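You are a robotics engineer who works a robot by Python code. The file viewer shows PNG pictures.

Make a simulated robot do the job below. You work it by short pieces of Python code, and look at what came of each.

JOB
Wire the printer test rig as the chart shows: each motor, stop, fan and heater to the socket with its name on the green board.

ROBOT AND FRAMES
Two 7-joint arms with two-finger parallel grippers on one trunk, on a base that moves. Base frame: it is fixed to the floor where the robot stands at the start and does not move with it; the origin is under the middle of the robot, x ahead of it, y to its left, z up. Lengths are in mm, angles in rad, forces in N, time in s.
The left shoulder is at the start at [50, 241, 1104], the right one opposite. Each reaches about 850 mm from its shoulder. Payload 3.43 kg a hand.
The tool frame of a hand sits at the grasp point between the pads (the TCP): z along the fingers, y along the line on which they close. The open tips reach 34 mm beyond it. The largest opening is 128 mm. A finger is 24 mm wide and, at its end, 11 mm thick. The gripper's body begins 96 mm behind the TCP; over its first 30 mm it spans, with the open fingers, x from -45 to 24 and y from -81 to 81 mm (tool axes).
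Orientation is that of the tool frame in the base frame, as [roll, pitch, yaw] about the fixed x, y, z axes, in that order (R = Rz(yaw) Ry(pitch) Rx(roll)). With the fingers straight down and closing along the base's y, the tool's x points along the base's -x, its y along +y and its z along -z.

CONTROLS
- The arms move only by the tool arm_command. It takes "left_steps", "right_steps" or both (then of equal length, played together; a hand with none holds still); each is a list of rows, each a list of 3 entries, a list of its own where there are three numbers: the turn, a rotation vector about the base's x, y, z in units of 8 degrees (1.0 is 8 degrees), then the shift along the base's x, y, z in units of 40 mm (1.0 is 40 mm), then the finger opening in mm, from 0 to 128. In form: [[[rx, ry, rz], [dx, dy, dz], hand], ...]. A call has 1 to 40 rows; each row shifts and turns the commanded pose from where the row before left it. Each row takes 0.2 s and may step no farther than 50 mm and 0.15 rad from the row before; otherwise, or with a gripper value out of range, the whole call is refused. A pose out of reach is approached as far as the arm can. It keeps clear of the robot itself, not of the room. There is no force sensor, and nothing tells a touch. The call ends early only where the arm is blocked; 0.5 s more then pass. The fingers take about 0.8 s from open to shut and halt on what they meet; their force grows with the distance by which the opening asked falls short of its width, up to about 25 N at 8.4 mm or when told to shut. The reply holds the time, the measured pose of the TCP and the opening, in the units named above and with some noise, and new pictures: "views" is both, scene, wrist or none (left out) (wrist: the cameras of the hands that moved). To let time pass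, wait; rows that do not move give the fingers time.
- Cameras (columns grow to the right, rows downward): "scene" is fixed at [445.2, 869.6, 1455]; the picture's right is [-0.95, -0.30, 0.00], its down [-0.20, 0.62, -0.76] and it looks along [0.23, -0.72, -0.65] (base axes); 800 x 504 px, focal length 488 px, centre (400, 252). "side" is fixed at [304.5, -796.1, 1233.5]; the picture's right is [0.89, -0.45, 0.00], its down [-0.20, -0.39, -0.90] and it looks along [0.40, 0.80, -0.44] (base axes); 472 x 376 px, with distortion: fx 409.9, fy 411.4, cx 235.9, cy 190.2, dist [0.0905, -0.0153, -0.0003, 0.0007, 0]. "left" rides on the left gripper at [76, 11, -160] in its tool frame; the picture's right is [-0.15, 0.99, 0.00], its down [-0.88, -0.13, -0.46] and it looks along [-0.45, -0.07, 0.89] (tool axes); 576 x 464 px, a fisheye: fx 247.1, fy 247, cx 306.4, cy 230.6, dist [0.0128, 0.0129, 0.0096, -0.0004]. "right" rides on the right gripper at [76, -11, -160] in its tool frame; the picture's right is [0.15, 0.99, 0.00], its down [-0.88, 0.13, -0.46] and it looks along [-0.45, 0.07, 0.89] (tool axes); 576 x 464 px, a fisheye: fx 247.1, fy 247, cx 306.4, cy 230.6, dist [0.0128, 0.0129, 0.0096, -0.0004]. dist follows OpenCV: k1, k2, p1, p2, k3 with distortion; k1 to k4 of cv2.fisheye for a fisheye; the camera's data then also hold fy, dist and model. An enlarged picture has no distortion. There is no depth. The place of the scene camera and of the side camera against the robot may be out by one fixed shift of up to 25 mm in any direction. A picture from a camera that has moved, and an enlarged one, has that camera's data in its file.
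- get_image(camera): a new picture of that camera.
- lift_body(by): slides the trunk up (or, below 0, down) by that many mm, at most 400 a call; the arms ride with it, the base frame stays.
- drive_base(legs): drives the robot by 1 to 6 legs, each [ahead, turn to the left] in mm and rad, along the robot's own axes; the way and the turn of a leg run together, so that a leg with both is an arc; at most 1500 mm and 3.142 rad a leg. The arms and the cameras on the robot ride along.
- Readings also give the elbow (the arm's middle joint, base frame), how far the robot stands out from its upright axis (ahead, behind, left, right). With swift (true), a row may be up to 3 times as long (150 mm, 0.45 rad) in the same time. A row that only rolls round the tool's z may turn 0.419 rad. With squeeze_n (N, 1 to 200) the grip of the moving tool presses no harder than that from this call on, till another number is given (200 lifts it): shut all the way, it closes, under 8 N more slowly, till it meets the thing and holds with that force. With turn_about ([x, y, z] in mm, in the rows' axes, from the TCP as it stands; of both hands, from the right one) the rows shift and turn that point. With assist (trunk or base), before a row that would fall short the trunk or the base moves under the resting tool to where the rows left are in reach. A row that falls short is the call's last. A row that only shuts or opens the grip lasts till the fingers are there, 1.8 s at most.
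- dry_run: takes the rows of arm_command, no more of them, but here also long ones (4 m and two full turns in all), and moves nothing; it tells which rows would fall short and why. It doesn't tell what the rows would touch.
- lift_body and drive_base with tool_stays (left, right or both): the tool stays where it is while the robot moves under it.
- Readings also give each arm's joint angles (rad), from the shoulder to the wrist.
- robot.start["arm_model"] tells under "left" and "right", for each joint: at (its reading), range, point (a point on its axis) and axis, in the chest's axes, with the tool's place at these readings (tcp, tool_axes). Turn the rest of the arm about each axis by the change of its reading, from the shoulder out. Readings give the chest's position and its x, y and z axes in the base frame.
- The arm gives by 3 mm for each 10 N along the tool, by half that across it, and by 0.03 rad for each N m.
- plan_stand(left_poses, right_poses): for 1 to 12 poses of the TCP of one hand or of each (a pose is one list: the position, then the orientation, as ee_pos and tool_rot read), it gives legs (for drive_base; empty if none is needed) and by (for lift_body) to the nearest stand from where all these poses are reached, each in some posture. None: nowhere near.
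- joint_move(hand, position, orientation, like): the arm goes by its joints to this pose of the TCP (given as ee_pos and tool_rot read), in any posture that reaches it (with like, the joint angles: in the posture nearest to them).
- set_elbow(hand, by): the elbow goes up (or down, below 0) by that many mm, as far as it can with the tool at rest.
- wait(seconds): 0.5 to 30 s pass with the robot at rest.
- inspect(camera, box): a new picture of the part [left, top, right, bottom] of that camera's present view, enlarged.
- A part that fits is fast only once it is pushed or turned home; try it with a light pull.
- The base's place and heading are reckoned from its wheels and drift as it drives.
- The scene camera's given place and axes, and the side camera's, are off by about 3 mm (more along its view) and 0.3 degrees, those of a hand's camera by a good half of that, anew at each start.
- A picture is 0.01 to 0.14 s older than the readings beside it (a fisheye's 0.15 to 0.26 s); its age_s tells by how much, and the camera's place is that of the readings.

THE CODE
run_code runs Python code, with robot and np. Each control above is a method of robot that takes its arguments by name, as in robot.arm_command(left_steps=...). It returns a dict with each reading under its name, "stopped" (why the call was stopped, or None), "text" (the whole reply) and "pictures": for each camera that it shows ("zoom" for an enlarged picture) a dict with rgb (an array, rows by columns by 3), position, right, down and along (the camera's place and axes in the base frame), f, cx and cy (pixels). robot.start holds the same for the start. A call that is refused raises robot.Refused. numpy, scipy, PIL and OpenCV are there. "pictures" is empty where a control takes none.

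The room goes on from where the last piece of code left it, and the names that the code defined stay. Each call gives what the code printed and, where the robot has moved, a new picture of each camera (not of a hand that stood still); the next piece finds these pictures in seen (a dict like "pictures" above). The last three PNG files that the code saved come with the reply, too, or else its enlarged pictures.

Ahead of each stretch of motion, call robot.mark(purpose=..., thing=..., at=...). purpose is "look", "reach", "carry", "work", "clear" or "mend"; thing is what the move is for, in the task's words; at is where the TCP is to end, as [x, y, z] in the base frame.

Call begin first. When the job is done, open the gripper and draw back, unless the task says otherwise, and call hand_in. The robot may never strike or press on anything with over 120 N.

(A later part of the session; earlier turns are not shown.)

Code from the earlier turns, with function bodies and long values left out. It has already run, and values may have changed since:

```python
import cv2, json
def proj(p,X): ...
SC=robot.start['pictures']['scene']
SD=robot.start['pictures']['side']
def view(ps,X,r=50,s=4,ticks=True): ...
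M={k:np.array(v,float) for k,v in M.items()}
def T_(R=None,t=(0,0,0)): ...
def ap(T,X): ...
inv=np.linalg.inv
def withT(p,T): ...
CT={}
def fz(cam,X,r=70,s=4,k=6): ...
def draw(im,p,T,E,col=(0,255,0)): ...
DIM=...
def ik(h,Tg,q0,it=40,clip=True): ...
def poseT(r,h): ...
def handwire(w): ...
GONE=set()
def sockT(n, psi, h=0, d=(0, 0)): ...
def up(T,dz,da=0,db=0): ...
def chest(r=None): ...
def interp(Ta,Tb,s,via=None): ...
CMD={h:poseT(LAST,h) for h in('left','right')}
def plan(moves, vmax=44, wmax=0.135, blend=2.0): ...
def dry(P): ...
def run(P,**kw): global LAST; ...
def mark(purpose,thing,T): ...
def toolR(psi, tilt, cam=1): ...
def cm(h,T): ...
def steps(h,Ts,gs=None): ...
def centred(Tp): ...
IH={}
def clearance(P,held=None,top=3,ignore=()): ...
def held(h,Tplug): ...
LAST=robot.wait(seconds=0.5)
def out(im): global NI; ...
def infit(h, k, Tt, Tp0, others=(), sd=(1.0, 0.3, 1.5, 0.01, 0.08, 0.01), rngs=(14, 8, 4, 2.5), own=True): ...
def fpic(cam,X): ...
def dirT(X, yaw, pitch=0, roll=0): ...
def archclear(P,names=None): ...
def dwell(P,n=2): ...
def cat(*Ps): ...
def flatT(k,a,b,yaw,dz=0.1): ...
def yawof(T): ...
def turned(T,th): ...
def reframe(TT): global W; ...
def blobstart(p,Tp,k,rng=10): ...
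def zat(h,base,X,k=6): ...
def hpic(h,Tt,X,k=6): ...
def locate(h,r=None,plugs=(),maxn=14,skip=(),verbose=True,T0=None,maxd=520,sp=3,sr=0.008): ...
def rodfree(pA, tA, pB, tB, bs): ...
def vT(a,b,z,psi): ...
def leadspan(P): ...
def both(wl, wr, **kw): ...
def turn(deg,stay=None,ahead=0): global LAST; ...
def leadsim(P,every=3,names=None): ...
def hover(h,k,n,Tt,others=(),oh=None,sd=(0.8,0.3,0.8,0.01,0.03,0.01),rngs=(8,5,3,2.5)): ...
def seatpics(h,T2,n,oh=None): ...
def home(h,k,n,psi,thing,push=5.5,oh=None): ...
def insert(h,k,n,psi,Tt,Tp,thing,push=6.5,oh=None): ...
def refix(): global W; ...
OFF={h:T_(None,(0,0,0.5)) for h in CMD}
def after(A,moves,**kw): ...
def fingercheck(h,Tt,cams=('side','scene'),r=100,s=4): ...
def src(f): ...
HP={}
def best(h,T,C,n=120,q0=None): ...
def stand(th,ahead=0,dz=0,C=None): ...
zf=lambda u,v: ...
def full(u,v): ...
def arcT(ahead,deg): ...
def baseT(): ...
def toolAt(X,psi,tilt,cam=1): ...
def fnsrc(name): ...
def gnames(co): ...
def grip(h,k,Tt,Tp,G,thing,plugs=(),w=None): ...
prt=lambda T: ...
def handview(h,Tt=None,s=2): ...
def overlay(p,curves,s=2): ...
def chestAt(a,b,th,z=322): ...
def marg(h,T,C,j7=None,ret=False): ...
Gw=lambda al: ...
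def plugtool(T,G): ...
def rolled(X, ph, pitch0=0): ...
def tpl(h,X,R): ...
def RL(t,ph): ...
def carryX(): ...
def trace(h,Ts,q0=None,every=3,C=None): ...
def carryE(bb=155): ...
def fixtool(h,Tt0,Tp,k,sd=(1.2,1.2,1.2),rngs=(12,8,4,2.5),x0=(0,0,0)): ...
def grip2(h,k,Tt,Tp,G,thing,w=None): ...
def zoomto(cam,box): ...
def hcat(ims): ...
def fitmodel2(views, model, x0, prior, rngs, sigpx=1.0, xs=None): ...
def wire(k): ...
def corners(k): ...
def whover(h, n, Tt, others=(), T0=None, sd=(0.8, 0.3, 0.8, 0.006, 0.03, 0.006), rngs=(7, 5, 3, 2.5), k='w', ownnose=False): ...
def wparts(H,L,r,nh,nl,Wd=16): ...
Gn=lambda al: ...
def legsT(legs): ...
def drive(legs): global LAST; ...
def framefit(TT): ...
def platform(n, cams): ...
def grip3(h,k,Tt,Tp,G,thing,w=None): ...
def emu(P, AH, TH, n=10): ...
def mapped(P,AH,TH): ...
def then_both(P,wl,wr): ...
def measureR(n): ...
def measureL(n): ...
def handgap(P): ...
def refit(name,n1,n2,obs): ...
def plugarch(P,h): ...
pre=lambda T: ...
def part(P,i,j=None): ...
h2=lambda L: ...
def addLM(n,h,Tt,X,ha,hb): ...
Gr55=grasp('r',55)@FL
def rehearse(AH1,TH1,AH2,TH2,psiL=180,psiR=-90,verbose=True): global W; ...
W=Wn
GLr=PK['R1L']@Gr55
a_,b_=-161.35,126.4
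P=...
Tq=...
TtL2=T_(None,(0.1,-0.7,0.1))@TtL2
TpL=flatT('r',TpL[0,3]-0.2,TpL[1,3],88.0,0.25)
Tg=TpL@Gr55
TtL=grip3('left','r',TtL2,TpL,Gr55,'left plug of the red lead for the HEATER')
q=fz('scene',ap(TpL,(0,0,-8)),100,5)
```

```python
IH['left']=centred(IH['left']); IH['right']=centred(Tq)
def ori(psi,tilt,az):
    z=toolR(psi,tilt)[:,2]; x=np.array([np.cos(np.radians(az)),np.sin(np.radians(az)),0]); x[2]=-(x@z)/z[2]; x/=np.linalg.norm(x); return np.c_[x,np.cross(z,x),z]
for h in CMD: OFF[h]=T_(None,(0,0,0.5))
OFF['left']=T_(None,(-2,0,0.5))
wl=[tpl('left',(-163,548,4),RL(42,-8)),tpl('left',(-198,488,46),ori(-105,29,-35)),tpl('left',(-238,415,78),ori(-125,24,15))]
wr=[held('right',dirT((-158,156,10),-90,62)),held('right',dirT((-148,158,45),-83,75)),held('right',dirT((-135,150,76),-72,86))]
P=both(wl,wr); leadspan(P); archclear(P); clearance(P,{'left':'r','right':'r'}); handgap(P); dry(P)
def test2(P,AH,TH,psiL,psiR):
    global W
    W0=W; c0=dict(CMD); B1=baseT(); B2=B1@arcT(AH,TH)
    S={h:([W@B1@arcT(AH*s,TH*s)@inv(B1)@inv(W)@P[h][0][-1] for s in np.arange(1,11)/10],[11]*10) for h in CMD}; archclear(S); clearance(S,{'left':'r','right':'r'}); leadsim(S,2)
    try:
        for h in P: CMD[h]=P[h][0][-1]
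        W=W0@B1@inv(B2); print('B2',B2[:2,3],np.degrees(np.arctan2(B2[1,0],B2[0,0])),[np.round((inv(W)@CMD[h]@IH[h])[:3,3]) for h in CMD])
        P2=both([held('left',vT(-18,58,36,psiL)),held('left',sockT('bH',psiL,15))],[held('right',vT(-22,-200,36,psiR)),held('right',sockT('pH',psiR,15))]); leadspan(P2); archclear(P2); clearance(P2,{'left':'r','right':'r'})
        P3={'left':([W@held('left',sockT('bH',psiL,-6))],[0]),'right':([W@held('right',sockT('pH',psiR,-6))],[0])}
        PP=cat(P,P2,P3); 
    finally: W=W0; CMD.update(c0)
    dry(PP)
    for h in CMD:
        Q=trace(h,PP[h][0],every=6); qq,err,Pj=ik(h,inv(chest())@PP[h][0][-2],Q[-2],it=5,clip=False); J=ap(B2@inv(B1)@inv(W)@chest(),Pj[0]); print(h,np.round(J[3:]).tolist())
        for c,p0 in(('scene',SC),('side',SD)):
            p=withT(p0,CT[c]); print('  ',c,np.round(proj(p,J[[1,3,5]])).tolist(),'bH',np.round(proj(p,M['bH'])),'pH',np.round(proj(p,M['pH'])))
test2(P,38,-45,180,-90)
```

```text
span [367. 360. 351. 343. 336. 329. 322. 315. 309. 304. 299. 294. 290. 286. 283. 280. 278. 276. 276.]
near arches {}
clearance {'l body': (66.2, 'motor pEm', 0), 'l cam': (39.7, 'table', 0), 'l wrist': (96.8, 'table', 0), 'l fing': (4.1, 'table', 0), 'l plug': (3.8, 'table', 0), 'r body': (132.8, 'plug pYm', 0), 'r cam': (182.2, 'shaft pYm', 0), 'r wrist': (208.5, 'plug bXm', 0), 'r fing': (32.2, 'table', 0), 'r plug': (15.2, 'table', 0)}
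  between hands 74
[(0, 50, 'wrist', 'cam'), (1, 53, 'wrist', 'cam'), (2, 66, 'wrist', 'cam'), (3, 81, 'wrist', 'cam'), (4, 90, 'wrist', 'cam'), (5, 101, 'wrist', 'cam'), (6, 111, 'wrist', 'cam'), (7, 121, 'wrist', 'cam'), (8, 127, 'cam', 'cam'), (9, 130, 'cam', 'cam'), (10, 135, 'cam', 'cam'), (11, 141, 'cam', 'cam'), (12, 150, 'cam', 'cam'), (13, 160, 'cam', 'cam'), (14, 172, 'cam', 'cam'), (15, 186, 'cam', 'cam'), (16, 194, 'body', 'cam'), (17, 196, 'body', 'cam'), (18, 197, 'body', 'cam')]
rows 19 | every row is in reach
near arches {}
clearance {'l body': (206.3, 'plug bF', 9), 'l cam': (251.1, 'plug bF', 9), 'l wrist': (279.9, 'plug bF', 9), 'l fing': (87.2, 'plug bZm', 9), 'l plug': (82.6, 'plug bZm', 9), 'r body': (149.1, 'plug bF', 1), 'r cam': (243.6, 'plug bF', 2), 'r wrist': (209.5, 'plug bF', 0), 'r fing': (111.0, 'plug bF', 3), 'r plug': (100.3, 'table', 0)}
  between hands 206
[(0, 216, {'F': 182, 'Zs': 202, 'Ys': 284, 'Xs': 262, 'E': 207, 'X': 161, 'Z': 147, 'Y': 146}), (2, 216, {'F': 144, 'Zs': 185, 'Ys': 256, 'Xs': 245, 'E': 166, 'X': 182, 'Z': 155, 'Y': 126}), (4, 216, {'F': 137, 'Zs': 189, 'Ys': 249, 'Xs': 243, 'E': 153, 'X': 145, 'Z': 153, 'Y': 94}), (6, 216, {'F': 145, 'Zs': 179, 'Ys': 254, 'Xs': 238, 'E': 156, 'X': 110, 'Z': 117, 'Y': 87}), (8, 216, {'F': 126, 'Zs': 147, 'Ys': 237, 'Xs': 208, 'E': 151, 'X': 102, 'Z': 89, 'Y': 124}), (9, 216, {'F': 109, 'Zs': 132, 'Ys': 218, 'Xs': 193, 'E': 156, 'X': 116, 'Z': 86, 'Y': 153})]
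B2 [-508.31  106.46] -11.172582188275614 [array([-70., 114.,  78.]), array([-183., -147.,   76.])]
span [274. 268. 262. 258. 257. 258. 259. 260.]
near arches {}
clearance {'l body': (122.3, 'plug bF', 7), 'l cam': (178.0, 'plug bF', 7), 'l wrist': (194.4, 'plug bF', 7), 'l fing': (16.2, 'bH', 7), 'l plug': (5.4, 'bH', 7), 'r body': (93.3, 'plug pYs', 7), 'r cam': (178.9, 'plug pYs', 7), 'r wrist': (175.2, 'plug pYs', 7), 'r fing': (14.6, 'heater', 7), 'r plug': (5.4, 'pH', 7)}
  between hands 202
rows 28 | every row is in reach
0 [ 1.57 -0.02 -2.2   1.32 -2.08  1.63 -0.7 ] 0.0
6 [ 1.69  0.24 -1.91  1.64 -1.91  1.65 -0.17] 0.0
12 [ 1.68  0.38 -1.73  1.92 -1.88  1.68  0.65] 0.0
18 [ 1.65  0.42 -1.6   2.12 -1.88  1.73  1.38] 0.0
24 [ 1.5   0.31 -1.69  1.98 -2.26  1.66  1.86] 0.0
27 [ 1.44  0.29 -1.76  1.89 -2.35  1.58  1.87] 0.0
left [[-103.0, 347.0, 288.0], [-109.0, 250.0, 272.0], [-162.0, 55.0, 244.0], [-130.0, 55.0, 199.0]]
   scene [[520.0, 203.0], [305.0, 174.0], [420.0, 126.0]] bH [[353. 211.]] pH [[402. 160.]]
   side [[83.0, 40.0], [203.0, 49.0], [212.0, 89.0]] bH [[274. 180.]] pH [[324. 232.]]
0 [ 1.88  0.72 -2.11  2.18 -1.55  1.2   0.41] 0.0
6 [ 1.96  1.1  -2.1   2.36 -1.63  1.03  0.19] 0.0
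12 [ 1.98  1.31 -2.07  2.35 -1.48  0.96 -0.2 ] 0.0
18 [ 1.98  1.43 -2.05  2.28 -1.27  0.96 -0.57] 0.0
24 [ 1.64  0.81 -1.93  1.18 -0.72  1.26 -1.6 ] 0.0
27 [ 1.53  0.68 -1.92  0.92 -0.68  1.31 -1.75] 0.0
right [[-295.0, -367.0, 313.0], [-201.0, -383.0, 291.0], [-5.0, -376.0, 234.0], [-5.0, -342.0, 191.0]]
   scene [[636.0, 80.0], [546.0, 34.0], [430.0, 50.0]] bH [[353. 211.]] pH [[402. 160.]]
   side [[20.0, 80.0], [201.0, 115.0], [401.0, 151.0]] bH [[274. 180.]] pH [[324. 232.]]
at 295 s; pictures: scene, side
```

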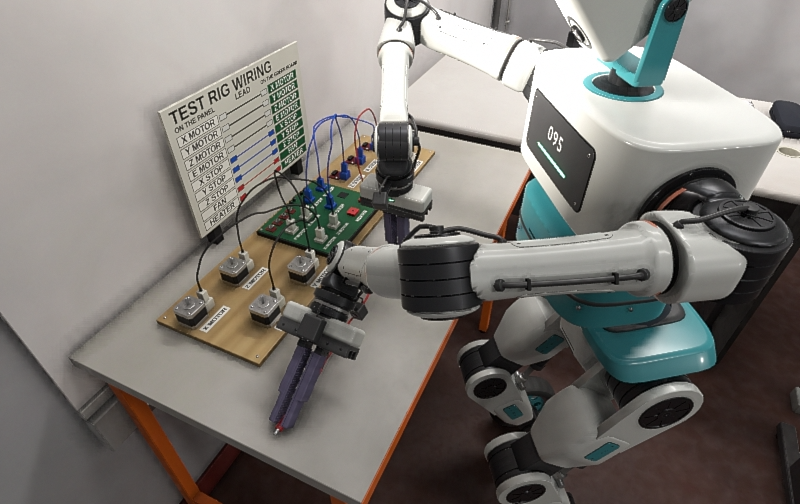

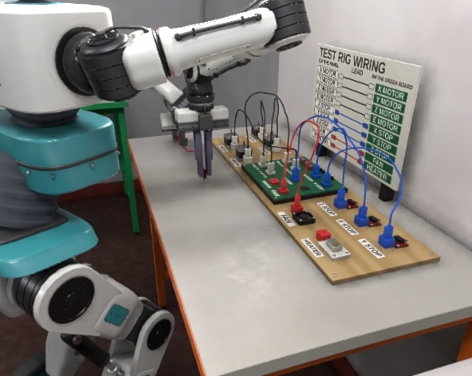

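```python
mark('carry','red lead to the HEATER sockets',held('left',sockT('bH',180,15)))
run(P)
assert LAST['left_gripper_width']>9 and LAST['right_gripper_width']>9
r=drive([(42,-45)])
TT={h:locate(h,sp=8,sr=0.02) for h in CMD}; Wn=framefit(TT); out(np.zeros((8,8,3),np.uint8))
```

```text
left t 298.6 rig [-250.4  400.1  117.8] err [-1.4 -0.7 -0.2] 0.31deg w 10.7 q [ 1.68  0.42 -1.63  2.12 -1.86  1.71  1.4 ] elbow [-457.  580.  353.] chest z 1104.3
right t 298.6 rig [-127.4  125.8  112.7] err [ 0.1 -1.8  0.1] 0.06deg w 10.8 q [ 1.97  1.43 -2.04  2.27 -1.27  0.96 -0.58] elbow [-150. -292.  335.] chest z 1104.3
left t 301.4 rig [-84.4 112.9 117.4] err [0. 0. 0.] 0.00deg w 10.7 q [ 1.68  0.42 -1.63  2.12 -1.87  1.71  1.39] elbow [-104.  387.  349.] chest z 1105.6
right t 301.4 rig [-190.1 -166.2  113.7] err [0. 0. 0.] 0.00deg w 10.8 q [ 1.97  1.43 -2.04  2.28 -1.27  0.96 -0.57] elbow [-500. -446.  337.] chest z 1105.6
None base [-505.45  108.62] -11.092473326532147
left located by LbH(1) LbF(1) LbZs(1) LbXm(0) LbEm(0) LbXs(1) LbYs(1) Lm260(1) Ls-90(0) t2(1) 
  sd [0.24 0.23 0.31]  tool-vs-reading [ 1.72  2.29 -0.02] [-0.03 -0.01  0.01]
right located by pH(1) bH(0) LH(0) LF(0) LbF(0) Ls-175(0) LbH(1) Ls-260(1) Ls-90(0) LbZs(0) LbYs(0) LbXs(0) LbEm(0) 
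  sd [0.21 0.29 0.35]  tool-vs-reading [ 0.76  0.62 -1.42] [ 0.06  0.04 -0.09]
frame change [-1.26 -1.35] 0.042979490018491676 res [-0.4 -0.9 -0.3  0.4  0.9  0.3]
at 301 s; pictures: scene, right, left, side, o157.png
```

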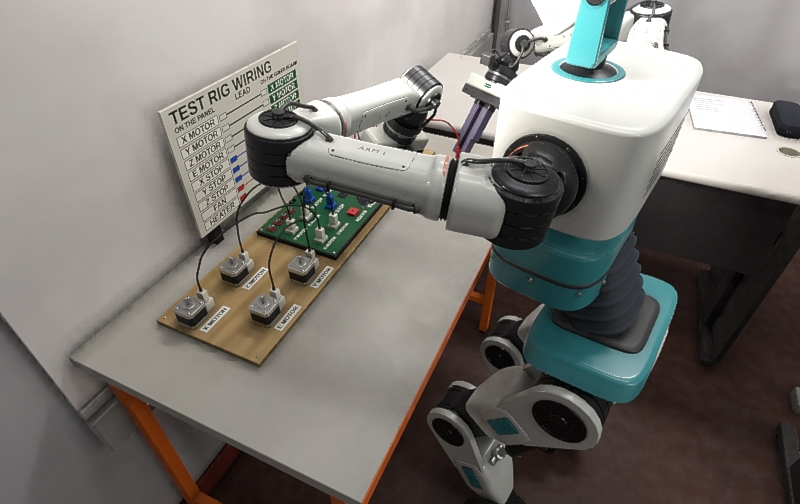

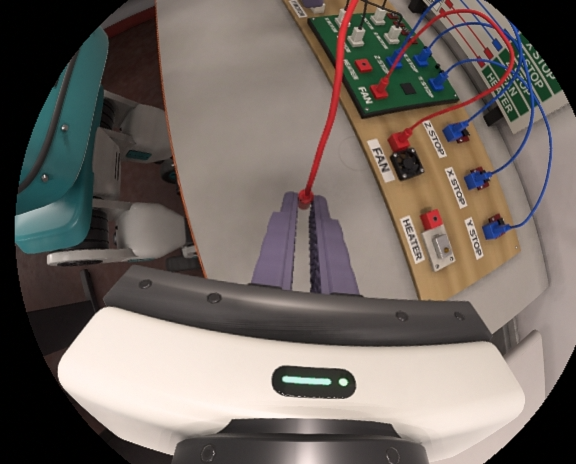

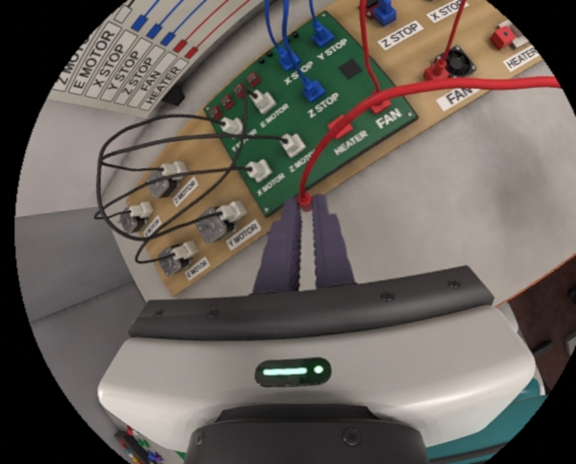

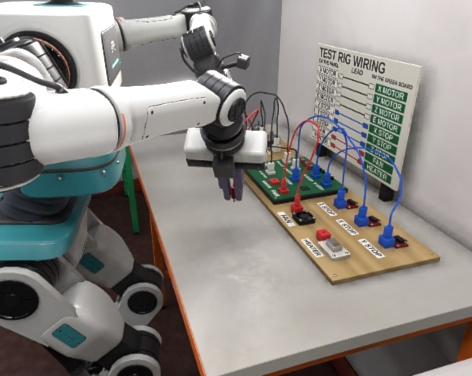

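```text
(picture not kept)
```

```python
W=Wn
OFF['left']=T_(None,(-0.3,-0.7,0.2)); OFF['right']=T_(None,(0.3,0.7,1.2))
P=dwell(both([held('left',vT(-20,60,38,180)),held('left',sockT('bH',180,15))],[held('right',vT(-26,-199,38,-90)),held('right',sockT('pH',-90,15))],vmax=36)); leadspan(P); archclear(P); clearance(P,{'left':'r','right':'r'}); assert 'every row' in dry(P)
run(P)
TT={'right':locate('right'),'left':locate('left')}
HP['left']=hover('left','r','bH',TT['left'],('side',),oh=('right',TT['right']),sd=(0.8,0.3,0.8,0.01,0.05,0.01))
HP['right']=hover('right','r','pH',TT['right'],('side',),oh=('left',TT['left']),sd=(0.8,0.3,0.8,0.01,0.05,0.01))
```

```text
span [273. 268. 262. 258. 257. 257. 258. 259. 259. 259.]
near arches {}
clearance {'l body': (122.3, 'plug bF', 7), 'l cam': (178.0, 'plug bF', 9), 'l wrist': (194.4, 'plug bF', 9), 'l fing': (16.2, 'bH', 7), 'l plug': (5.4, 'bH', 7), 'r body': (93.3, 'plug pYs', 7), 'r cam': (178.9, 'plug pYs', 7), 'r wrist': (175.2, 'plug pYs', 9), 'r fing': (14.6, 'heater', 9), 'r plug': (5.4, 'pH', 7)}
  between hands 201
rows 10 | every row is in reach
left t 303.6 rig [-23.8  55.5  51.3] err [0.5 1.1 0.4] 0.37deg w 10.7 q [ 1.51  0.29 -1.75  1.92 -2.28  1.58  1.89] elbow [-101.  347.  294.] chest z 1101.5
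right t 303.6 rig [  -7.2 -229.6   47.2] err [-2.3  1.  -1.3] 0.12deg w 10.8 q [ 1.57  0.72 -1.9   0.99 -0.7   1.32 -1.71] elbow [-295. -370.  311.] chest z 1101.5
right located by Ls-175(0) LF(0) Ls-90(0) LbF(0) LbYs(1) LbH(1) LbZs(0) LbXs(0) 
  sd [0.26 0.15 0.44]  tool-vs-reading [ 0.9   0.   -1.49] [-0.01  0.12  0.06]
left located by LbF(1) LbZm(1) LbXm(0) LbEm(1) LbXs(1) LF(1) LbYm(0) Ls-90(0) Lm260(1) t2(1) Ls-175(1) 
  sd [0.1  0.1  0.11]  tool-vs-reading [ 0.24 -0.03 -0.99] [0.07 0.09 0.09]
in hand: change [-0.47 -0.03 -0.72] [-0.18  2.99  0.01] sd [0.1  0.1  0.27 0.41 0.36 0.57]
nose - socket [-0.67  0.3   5.73] axis [-3.13 -0.  ] psi 179.8
in hand: change [-0.1  -0.05  0.75] [0.2  1.08 0.02] sd [0.09 0.07 0.19 0.33 0.41 0.57]
nose - socket [-1.21  0.97  3.01] axis [ 0.04 -1.14] psi -90.1
at 304 s; pictures: scene, right, left, side, o158.png, o159.png
```

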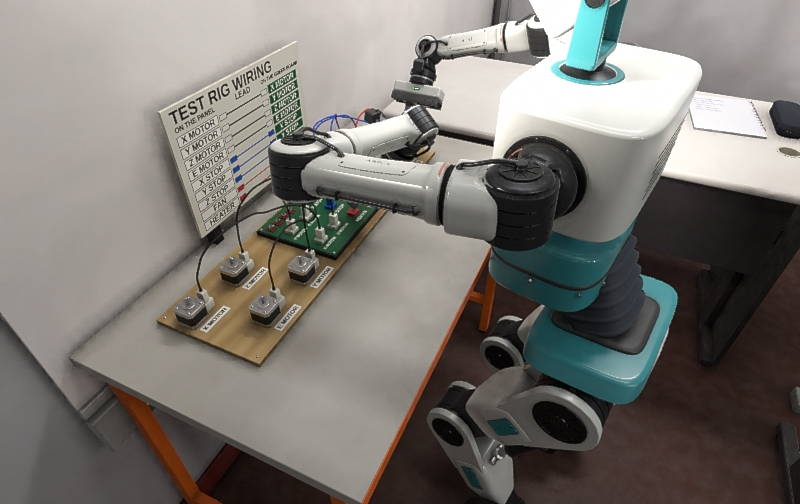

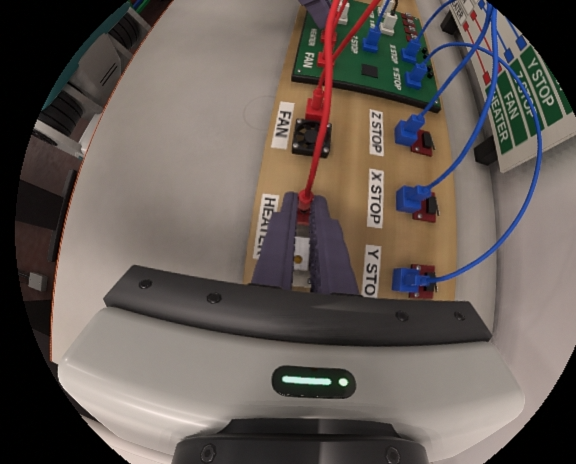

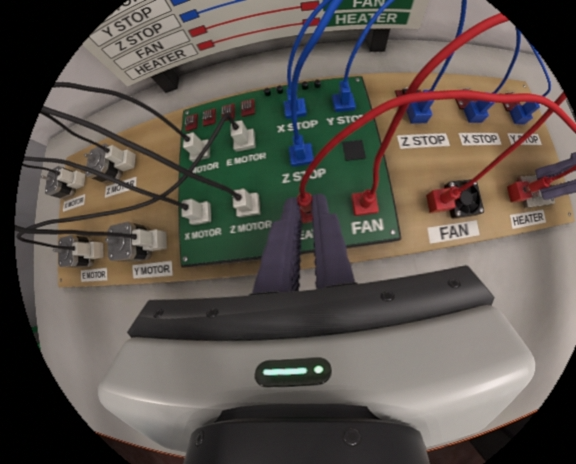

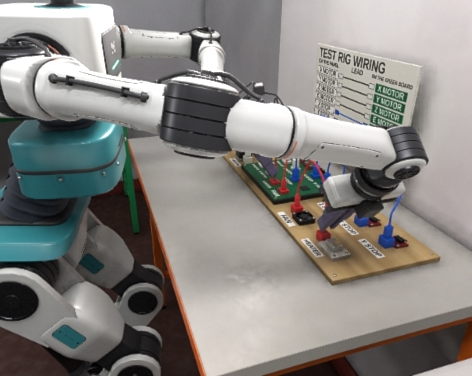

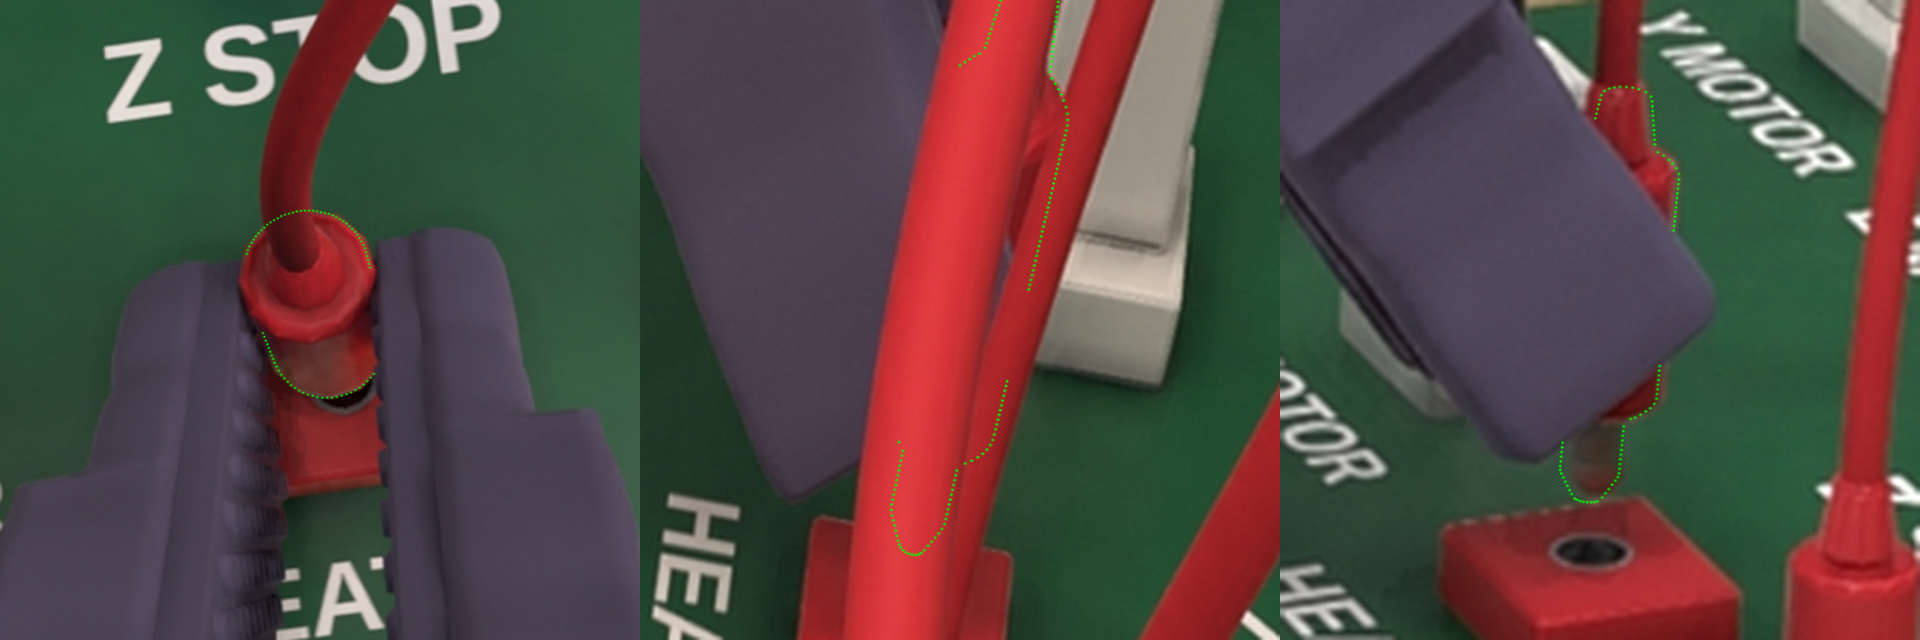

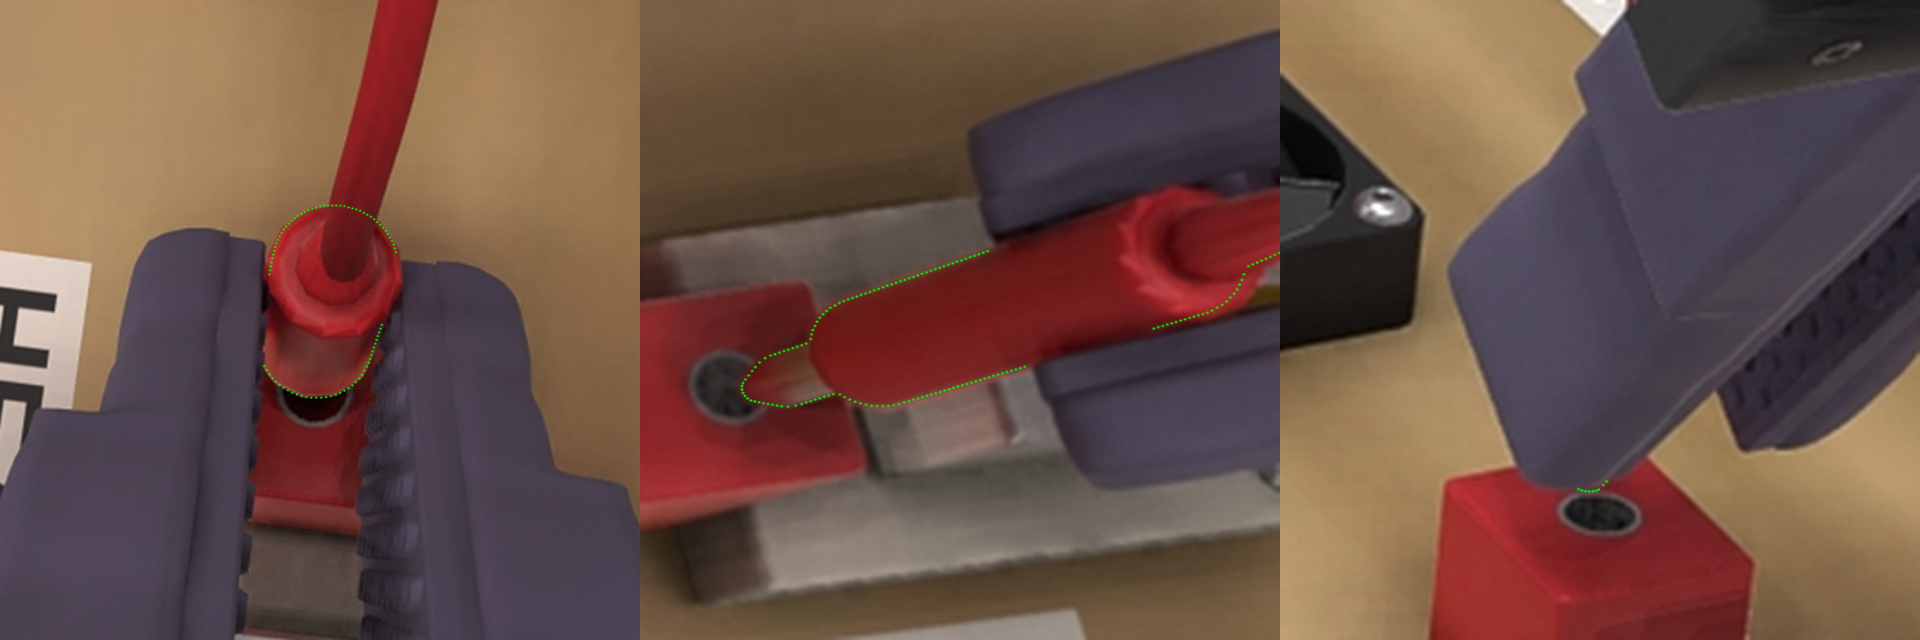

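```python
HP['left']=hover('left','r','bH',TT['left'],('side',),sd=(0.8,0.3,0.8,0.01,0.05,0.01),rngs=(6,4,3,2.5))
X=M['bH']+[0,0,8]; q=fz('side',X,60,9); im=q['rgb'].copy(); T=TT['left']@HP['left']
for u,v in proj(q,ap(T,np.array([(0,0,z) for z in(9.6,5,0,-24,-30.5)]))): cv2.circle(im,(int(u),int(v)),3,(0,255,0),-1)
for u,v in proj(q,M['bH'][None]): cv2.circle(im,(int(u),int(v)),3,(255,0,255),-1)
out(im)
```

```text
in hand: change [-0.47 -0.04 -0.69] [-0.24  2.99  0.01] sd [0.11 0.1  0.31 0.4  0.42 0.57]
nose - socket [-0.67  0.31  5.7 ] axis [-3.13  0.06] psi 179.8
at 304 s; pictures: o160.png, o161.png
```

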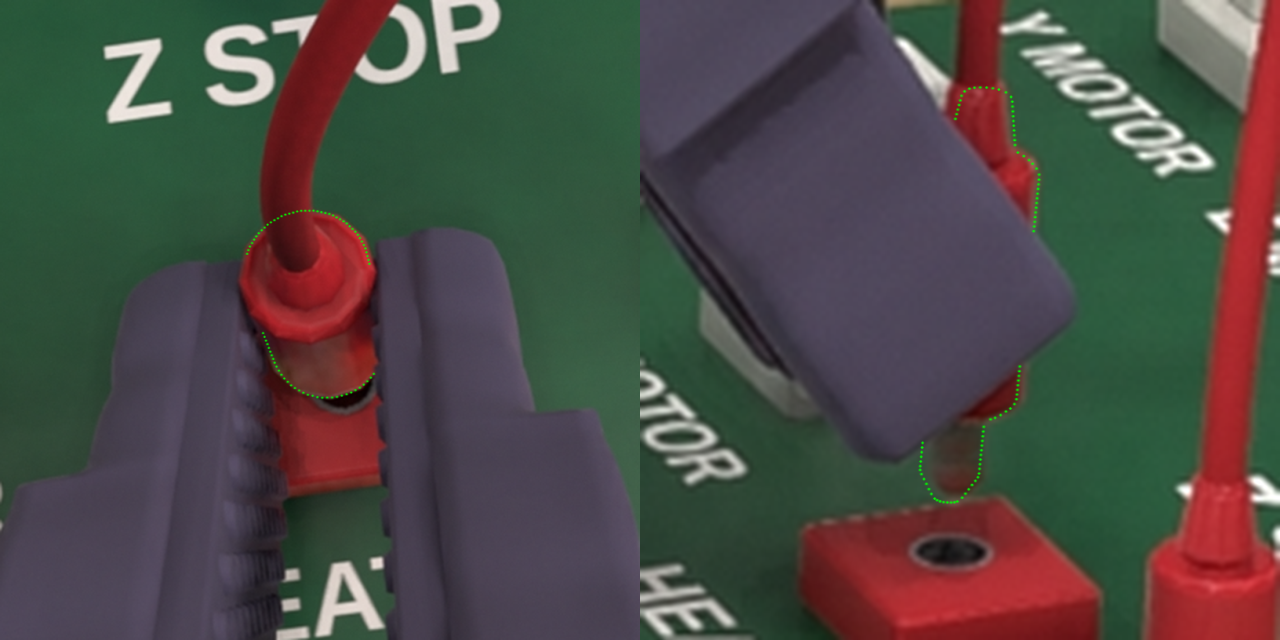

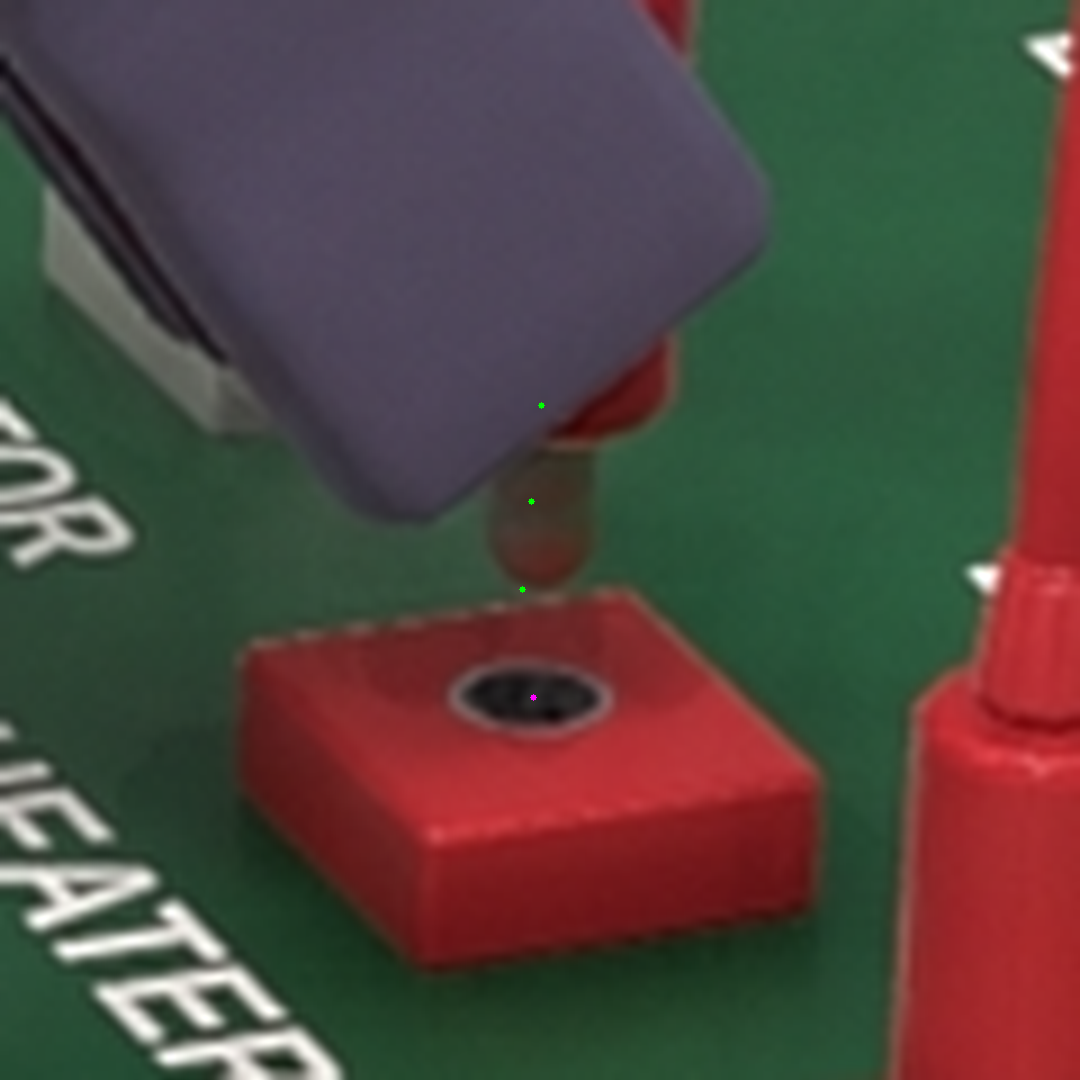

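```python
print(q['f']/((X-q['position'])@q['along']))
DIM['r']=dict(DIM['r'],W=11.7,nw=5.1,ci=1.3)
IH0={h:inv(Gr55) for h in CMD}
def rcheck(h,n,p,Tp,r=60,s=9):
    X=M[n]+[0,0,8]; q=view([p],X,r,s); im=q['rgb'].copy(); T=TT[h]@Tp
    for u,v in proj(q,ap(T,np.array([(0,0,z) for z in(9.6,5,0,-24,-30.5)]))): cv2.circle(im,(int(u),int(v)),3,(0,255,0),-1)
    for u,v in proj(q,M[n][None]): cv2.circle(im,(int(u),int(v)),3,(255,0,255),-1)
    return im
IH['left']=IH0['left']@T_(None,(0.3,0,-0.5)); IH['right']=IH0['right']@T_(None,(-0.5,0,0.3))
HP['left']=hover('left','r','bH',TT['left'],('side',),sd=(0.8,0.3,0.8,0.01,0.02,0.01),rngs=(6,4,3,2.5))
HP['right']=hover('right','r','pH',TT['right'],(),oh=('left',TT['left']),sd=(0.8,0.3,0.8,0.01,0.02,0.01),rngs=(6,4,3,2.5))
out(hcat([rcheck('left','bH',fpic('side',M['bH']),HP['left'],60,8),rcheck('right','pH',fpic('side',M['pH']),HP['right'],80,6)]))
```

```text
20.85389007532059
in hand: change [ 0.06 -0.03 -0.43] [-0.28  0.77 -0.  ] sd [0.11 0.09 0.29 0.36 0.37 0.57]
nose - socket [0.13 0.33 5.88] axis [-0.8   0.09] psi 179.8
in hand: change [ 0.19  0.02 -0.18] [ 0.12  1.14 -0.  ] sd [0.07 0.06 0.16 0.3  0.36 0.57]
nose - socket [-1.31  1.82  3.48] axis [-0.03  1.67] psi -90.0
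at 304 s; pictures: o162.png, o163.png, o164.png
```

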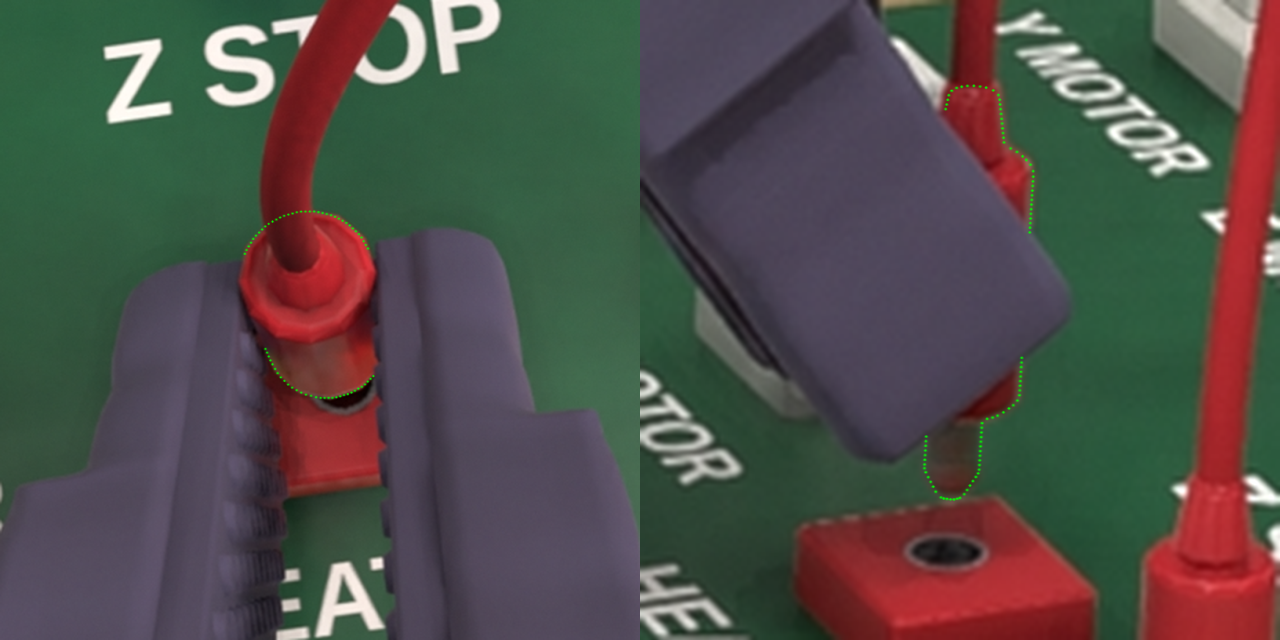

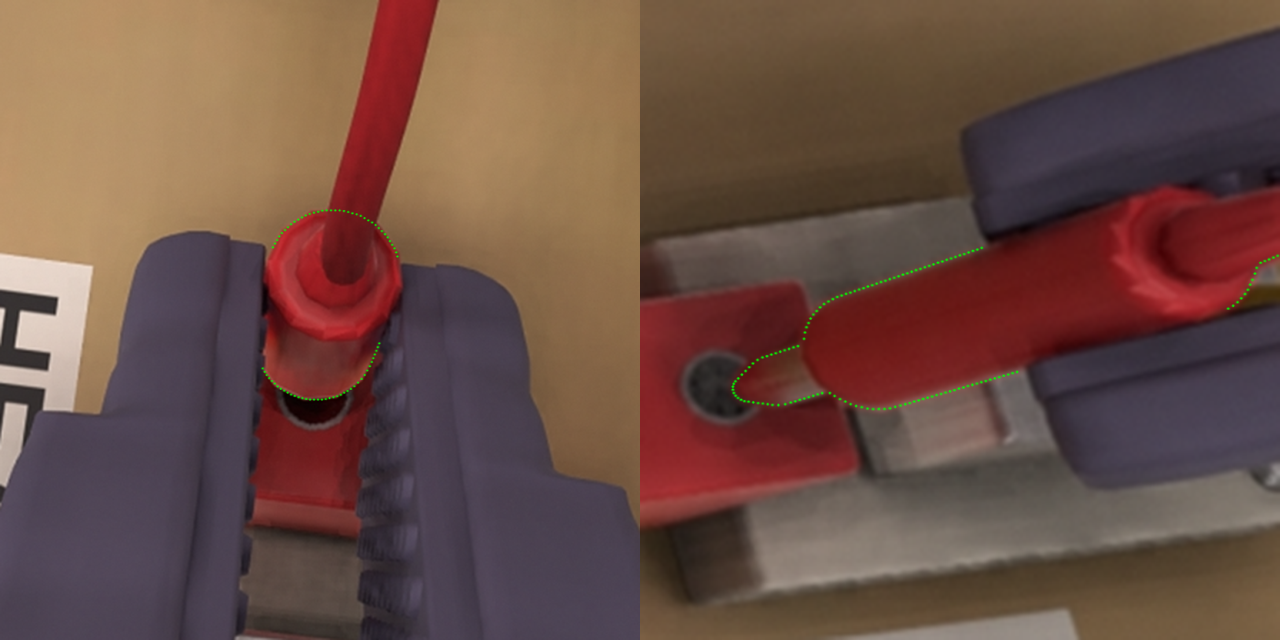

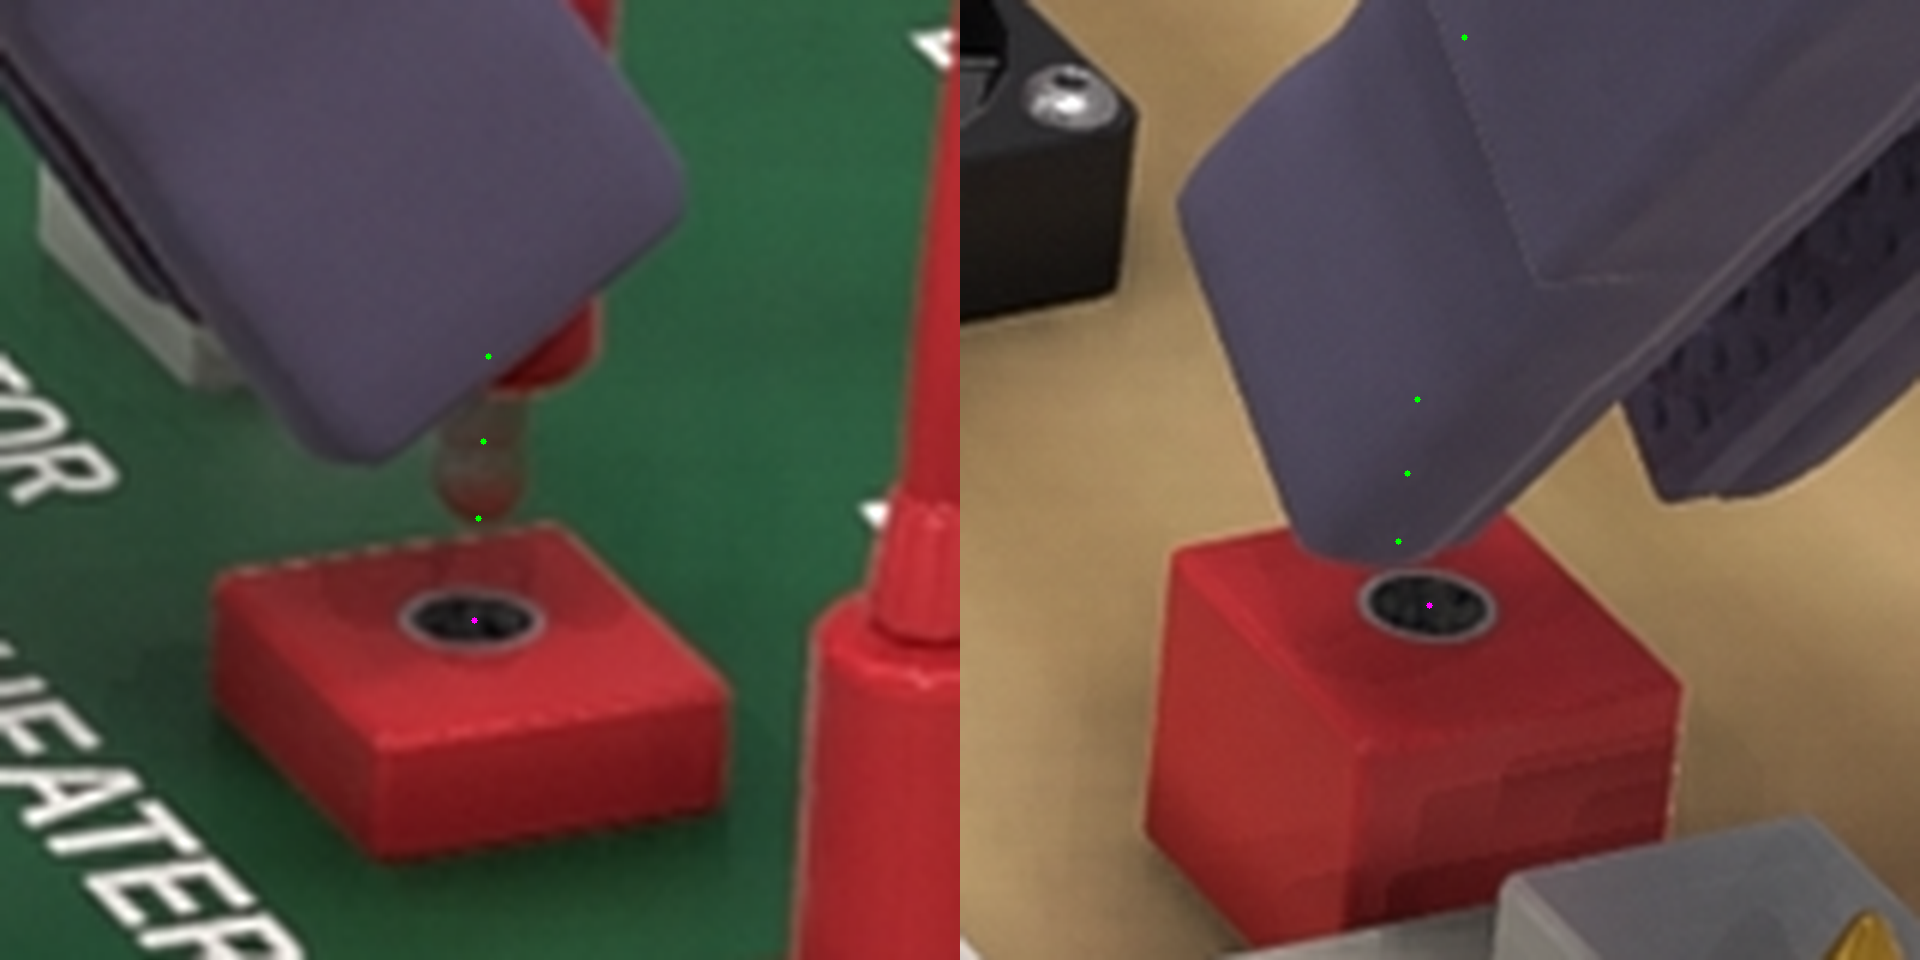

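```python
okL=insert('left','r','bH',180,TT['left'],HP['left'],'red plug in the HEATER socket of the board'); print(okL)
```

```text
left offset [-0.55 -1.17  0.56] [ 0.19 -0.14  0.17]
left t 305.1 rig [-24.1  54.6  41.5] err [0.9 0.5 2.8] 0.25deg w 10.7 q [ 1.49  0.27 -1.77  1.92 -2.32  1.59  1.91] elbow [-97. 344. 288.] chest z 1101.5
left located by LbF(1) LbZm(1) LbZs(0) LbXm(0) LbEm(1) LbXs(1) LF(1) Ls-90(0) Lm260(1) t2(1) Ls-175(0) 
  sd [0.08 0.09 0.11]  tool-vs-reading [-0.68  0.17 -0.28] [0.04 0.02 0.17]
half in: plug - seat [-0.29 -0.09  6.83] nose in by 2.8
left t 306.2 rig [-26.3  55.8  34. ] err [-1.4  1.9  5.4] 0.83deg w 10.7 q [ 1.47  0.27 -1.78  1.91 -2.35  1.59  1.93] elbow [-100.  342.  281.] chest z 1102.0
left t 307.1 rig [-24.5  55.3  34.5] err [ 0.3  1.2 -2.1] 0.20deg w 10.7 q [ 1.48  0.27 -1.77  1.91 -2.33  1.58  1.91] elbow [-98. 344. 285.] chest z 1101.6
left located by LbF(1) LbZm(1) LbZs(0) LbXm(0) LbEm(1) LbXs(1) LbYs(1) LF(1) Ls-90(1) Lm260(1) t2(1) 
  sd [0.08 0.09 0.11]  tool-vs-reading [ 0.06 -0.5   0.03] [ 0.07 -0.03  0.15]
under pull: plug - seat [-0.1  -0.07  0.03]
True
at 307 s; pictures: scene, left, side, o165.png
```

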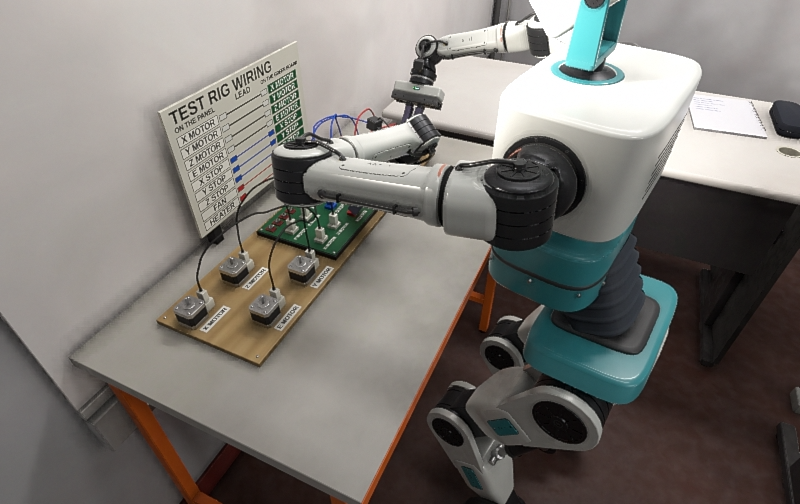

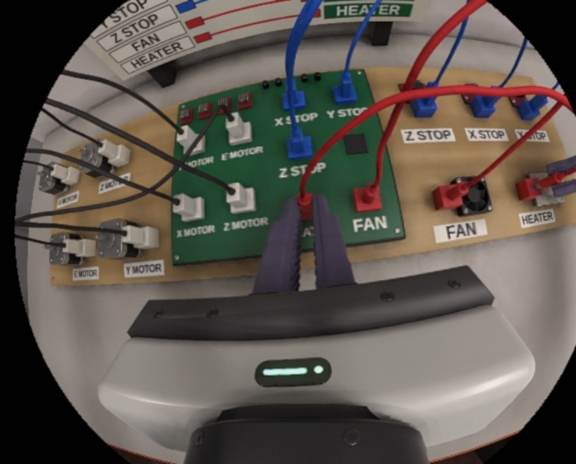

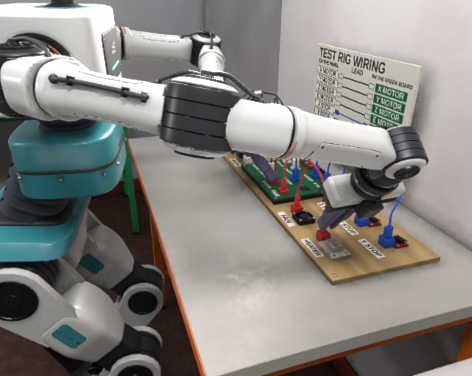

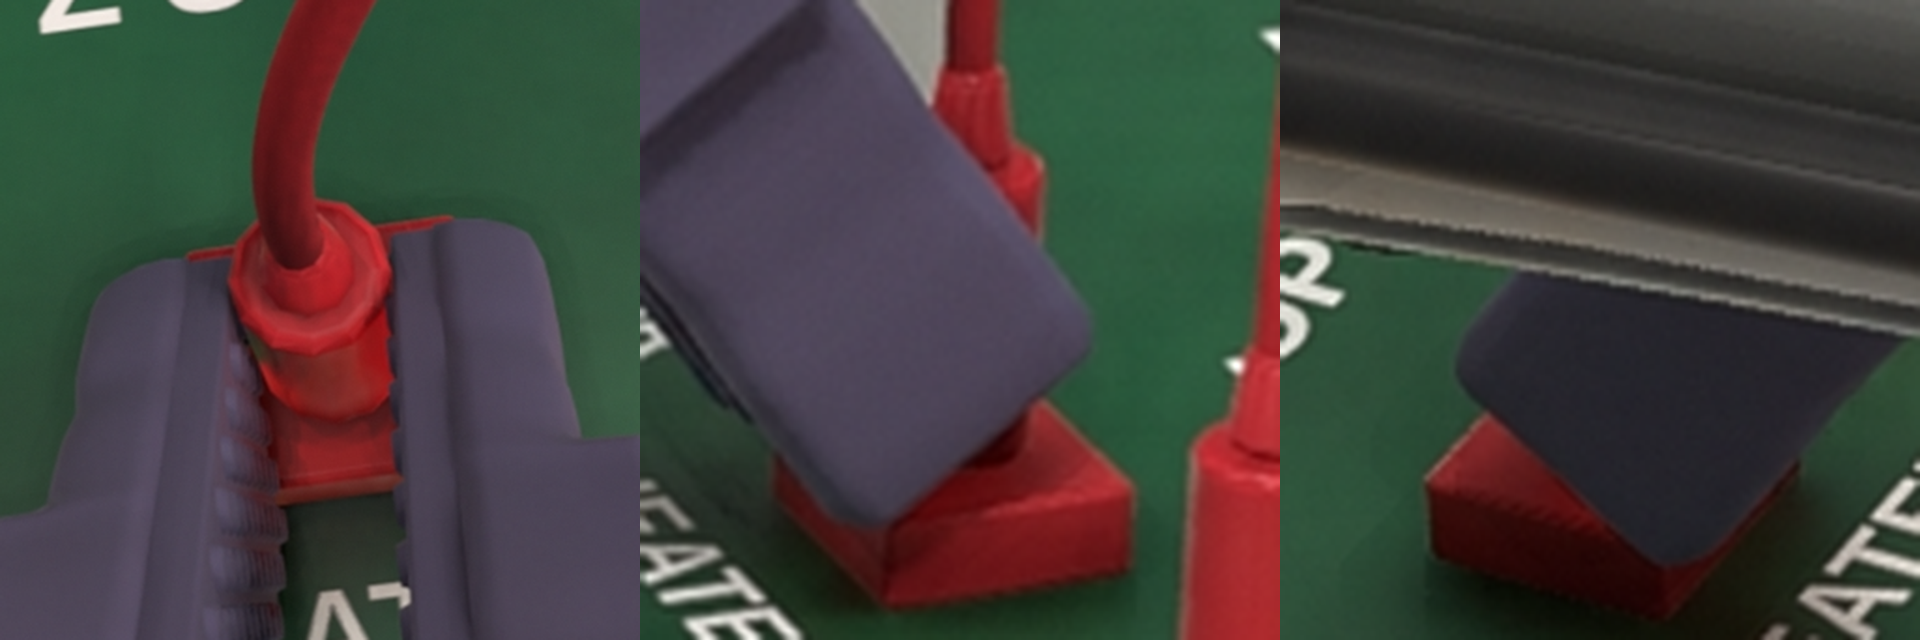

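```python
TT['left']=insert.T; TT['right']=locate('right'); IH['right']=HP['right']
Hq=hover('right','r','pH',TT['right'],(),oh=('left',TT['left']),sd=(0.5,0.3,0.5,0.01,0.015,0.01),rngs=(5,4,3,2.5))
HP['right']=interp(HP['right'],Hq,0.5); print(ap(TT['right']@HP['right'],(0,0,9.6))-M['pH'])
okR=insert('right','r','pH',-90,TT['right'],HP['right'],'red plug in the socket of the heater',oh='left'); print(okR)
```

```text
right located by Ls-175(0) LF(0) Ls-90(0) LbF(1) LbYs(1) LbZs(0) LbXs(0) 
  sd [0.3  0.16 0.45]  tool-vs-reading [ 1.3  -1.34 -0.18] [-0.06  0.08 -0.05]
in hand: change [ 0.02  0.02 -0.14] [ 0.04  0.02 -0.  ] sd [0.07 0.06 0.13 0.29 0.35 0.57]
nose - socket [-1.2   0.86  3.5 ] axis [0.05 1.6 ] psi -90.2
[-1.2   0.87  3.43]
right offset [1.52 0.21 2.92] [ 0.11 -0.11  0.15]
right t 308.6 rig [  -5.3 -230.8   41.1] err [-2.  -0.6  1.3] 0.37deg w 10.8 q [ 1.57  0.71 -1.91  0.98 -0.72  1.32 -1.7 ] elbow [-293. -365.  308.] chest z 1101.8
right located by Ls-175(0) LF(0) Ls-90(0) LbF(1) LbYs(1) LbZs(0) LbXs(0) 
  sd [0.28 0.16 0.44]  tool-vs-reading [ 0.99 -0.44 -1.21] [0.07 0.06 0.24]
half in: plug - seat [ 0.33 -0.79  6.8 ] nose in by 2.8
right t 309.7 rig [  -5.1 -231.    32.8] err [-1.7 -1.4  3.1] 0.42deg w 10.8 q [ 1.55  0.7  -1.91  0.97 -0.72  1.31 -1.71] elbow [-292. -365.  307.] chest z 1101.8
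right t 310.6 rig [  -5.2 -230.5   33.1] err [-1.7 -0.9 -4.6] 0.23deg w 10.8 q [ 1.56  0.71 -1.91  0.99 -0.73  1.3  -1.7 ] elbow [-291. -365.  307.] chest z 1101.6
right located by Ls-175(0) LF(0) Ls-90(0) LbF(1) LbYs(1) LbZs(0) LbXs(0) 
  sd [0.26 0.15 0.42]  tool-vs-reading [ 0.55 -0.05  0.21] [-0.14  0.04 -0.06]
under pull: plug - seat [ 0.22 -0.5  -0.08]
True
at 311 s; pictures: scene, right, side, o166.png, o167.png
```

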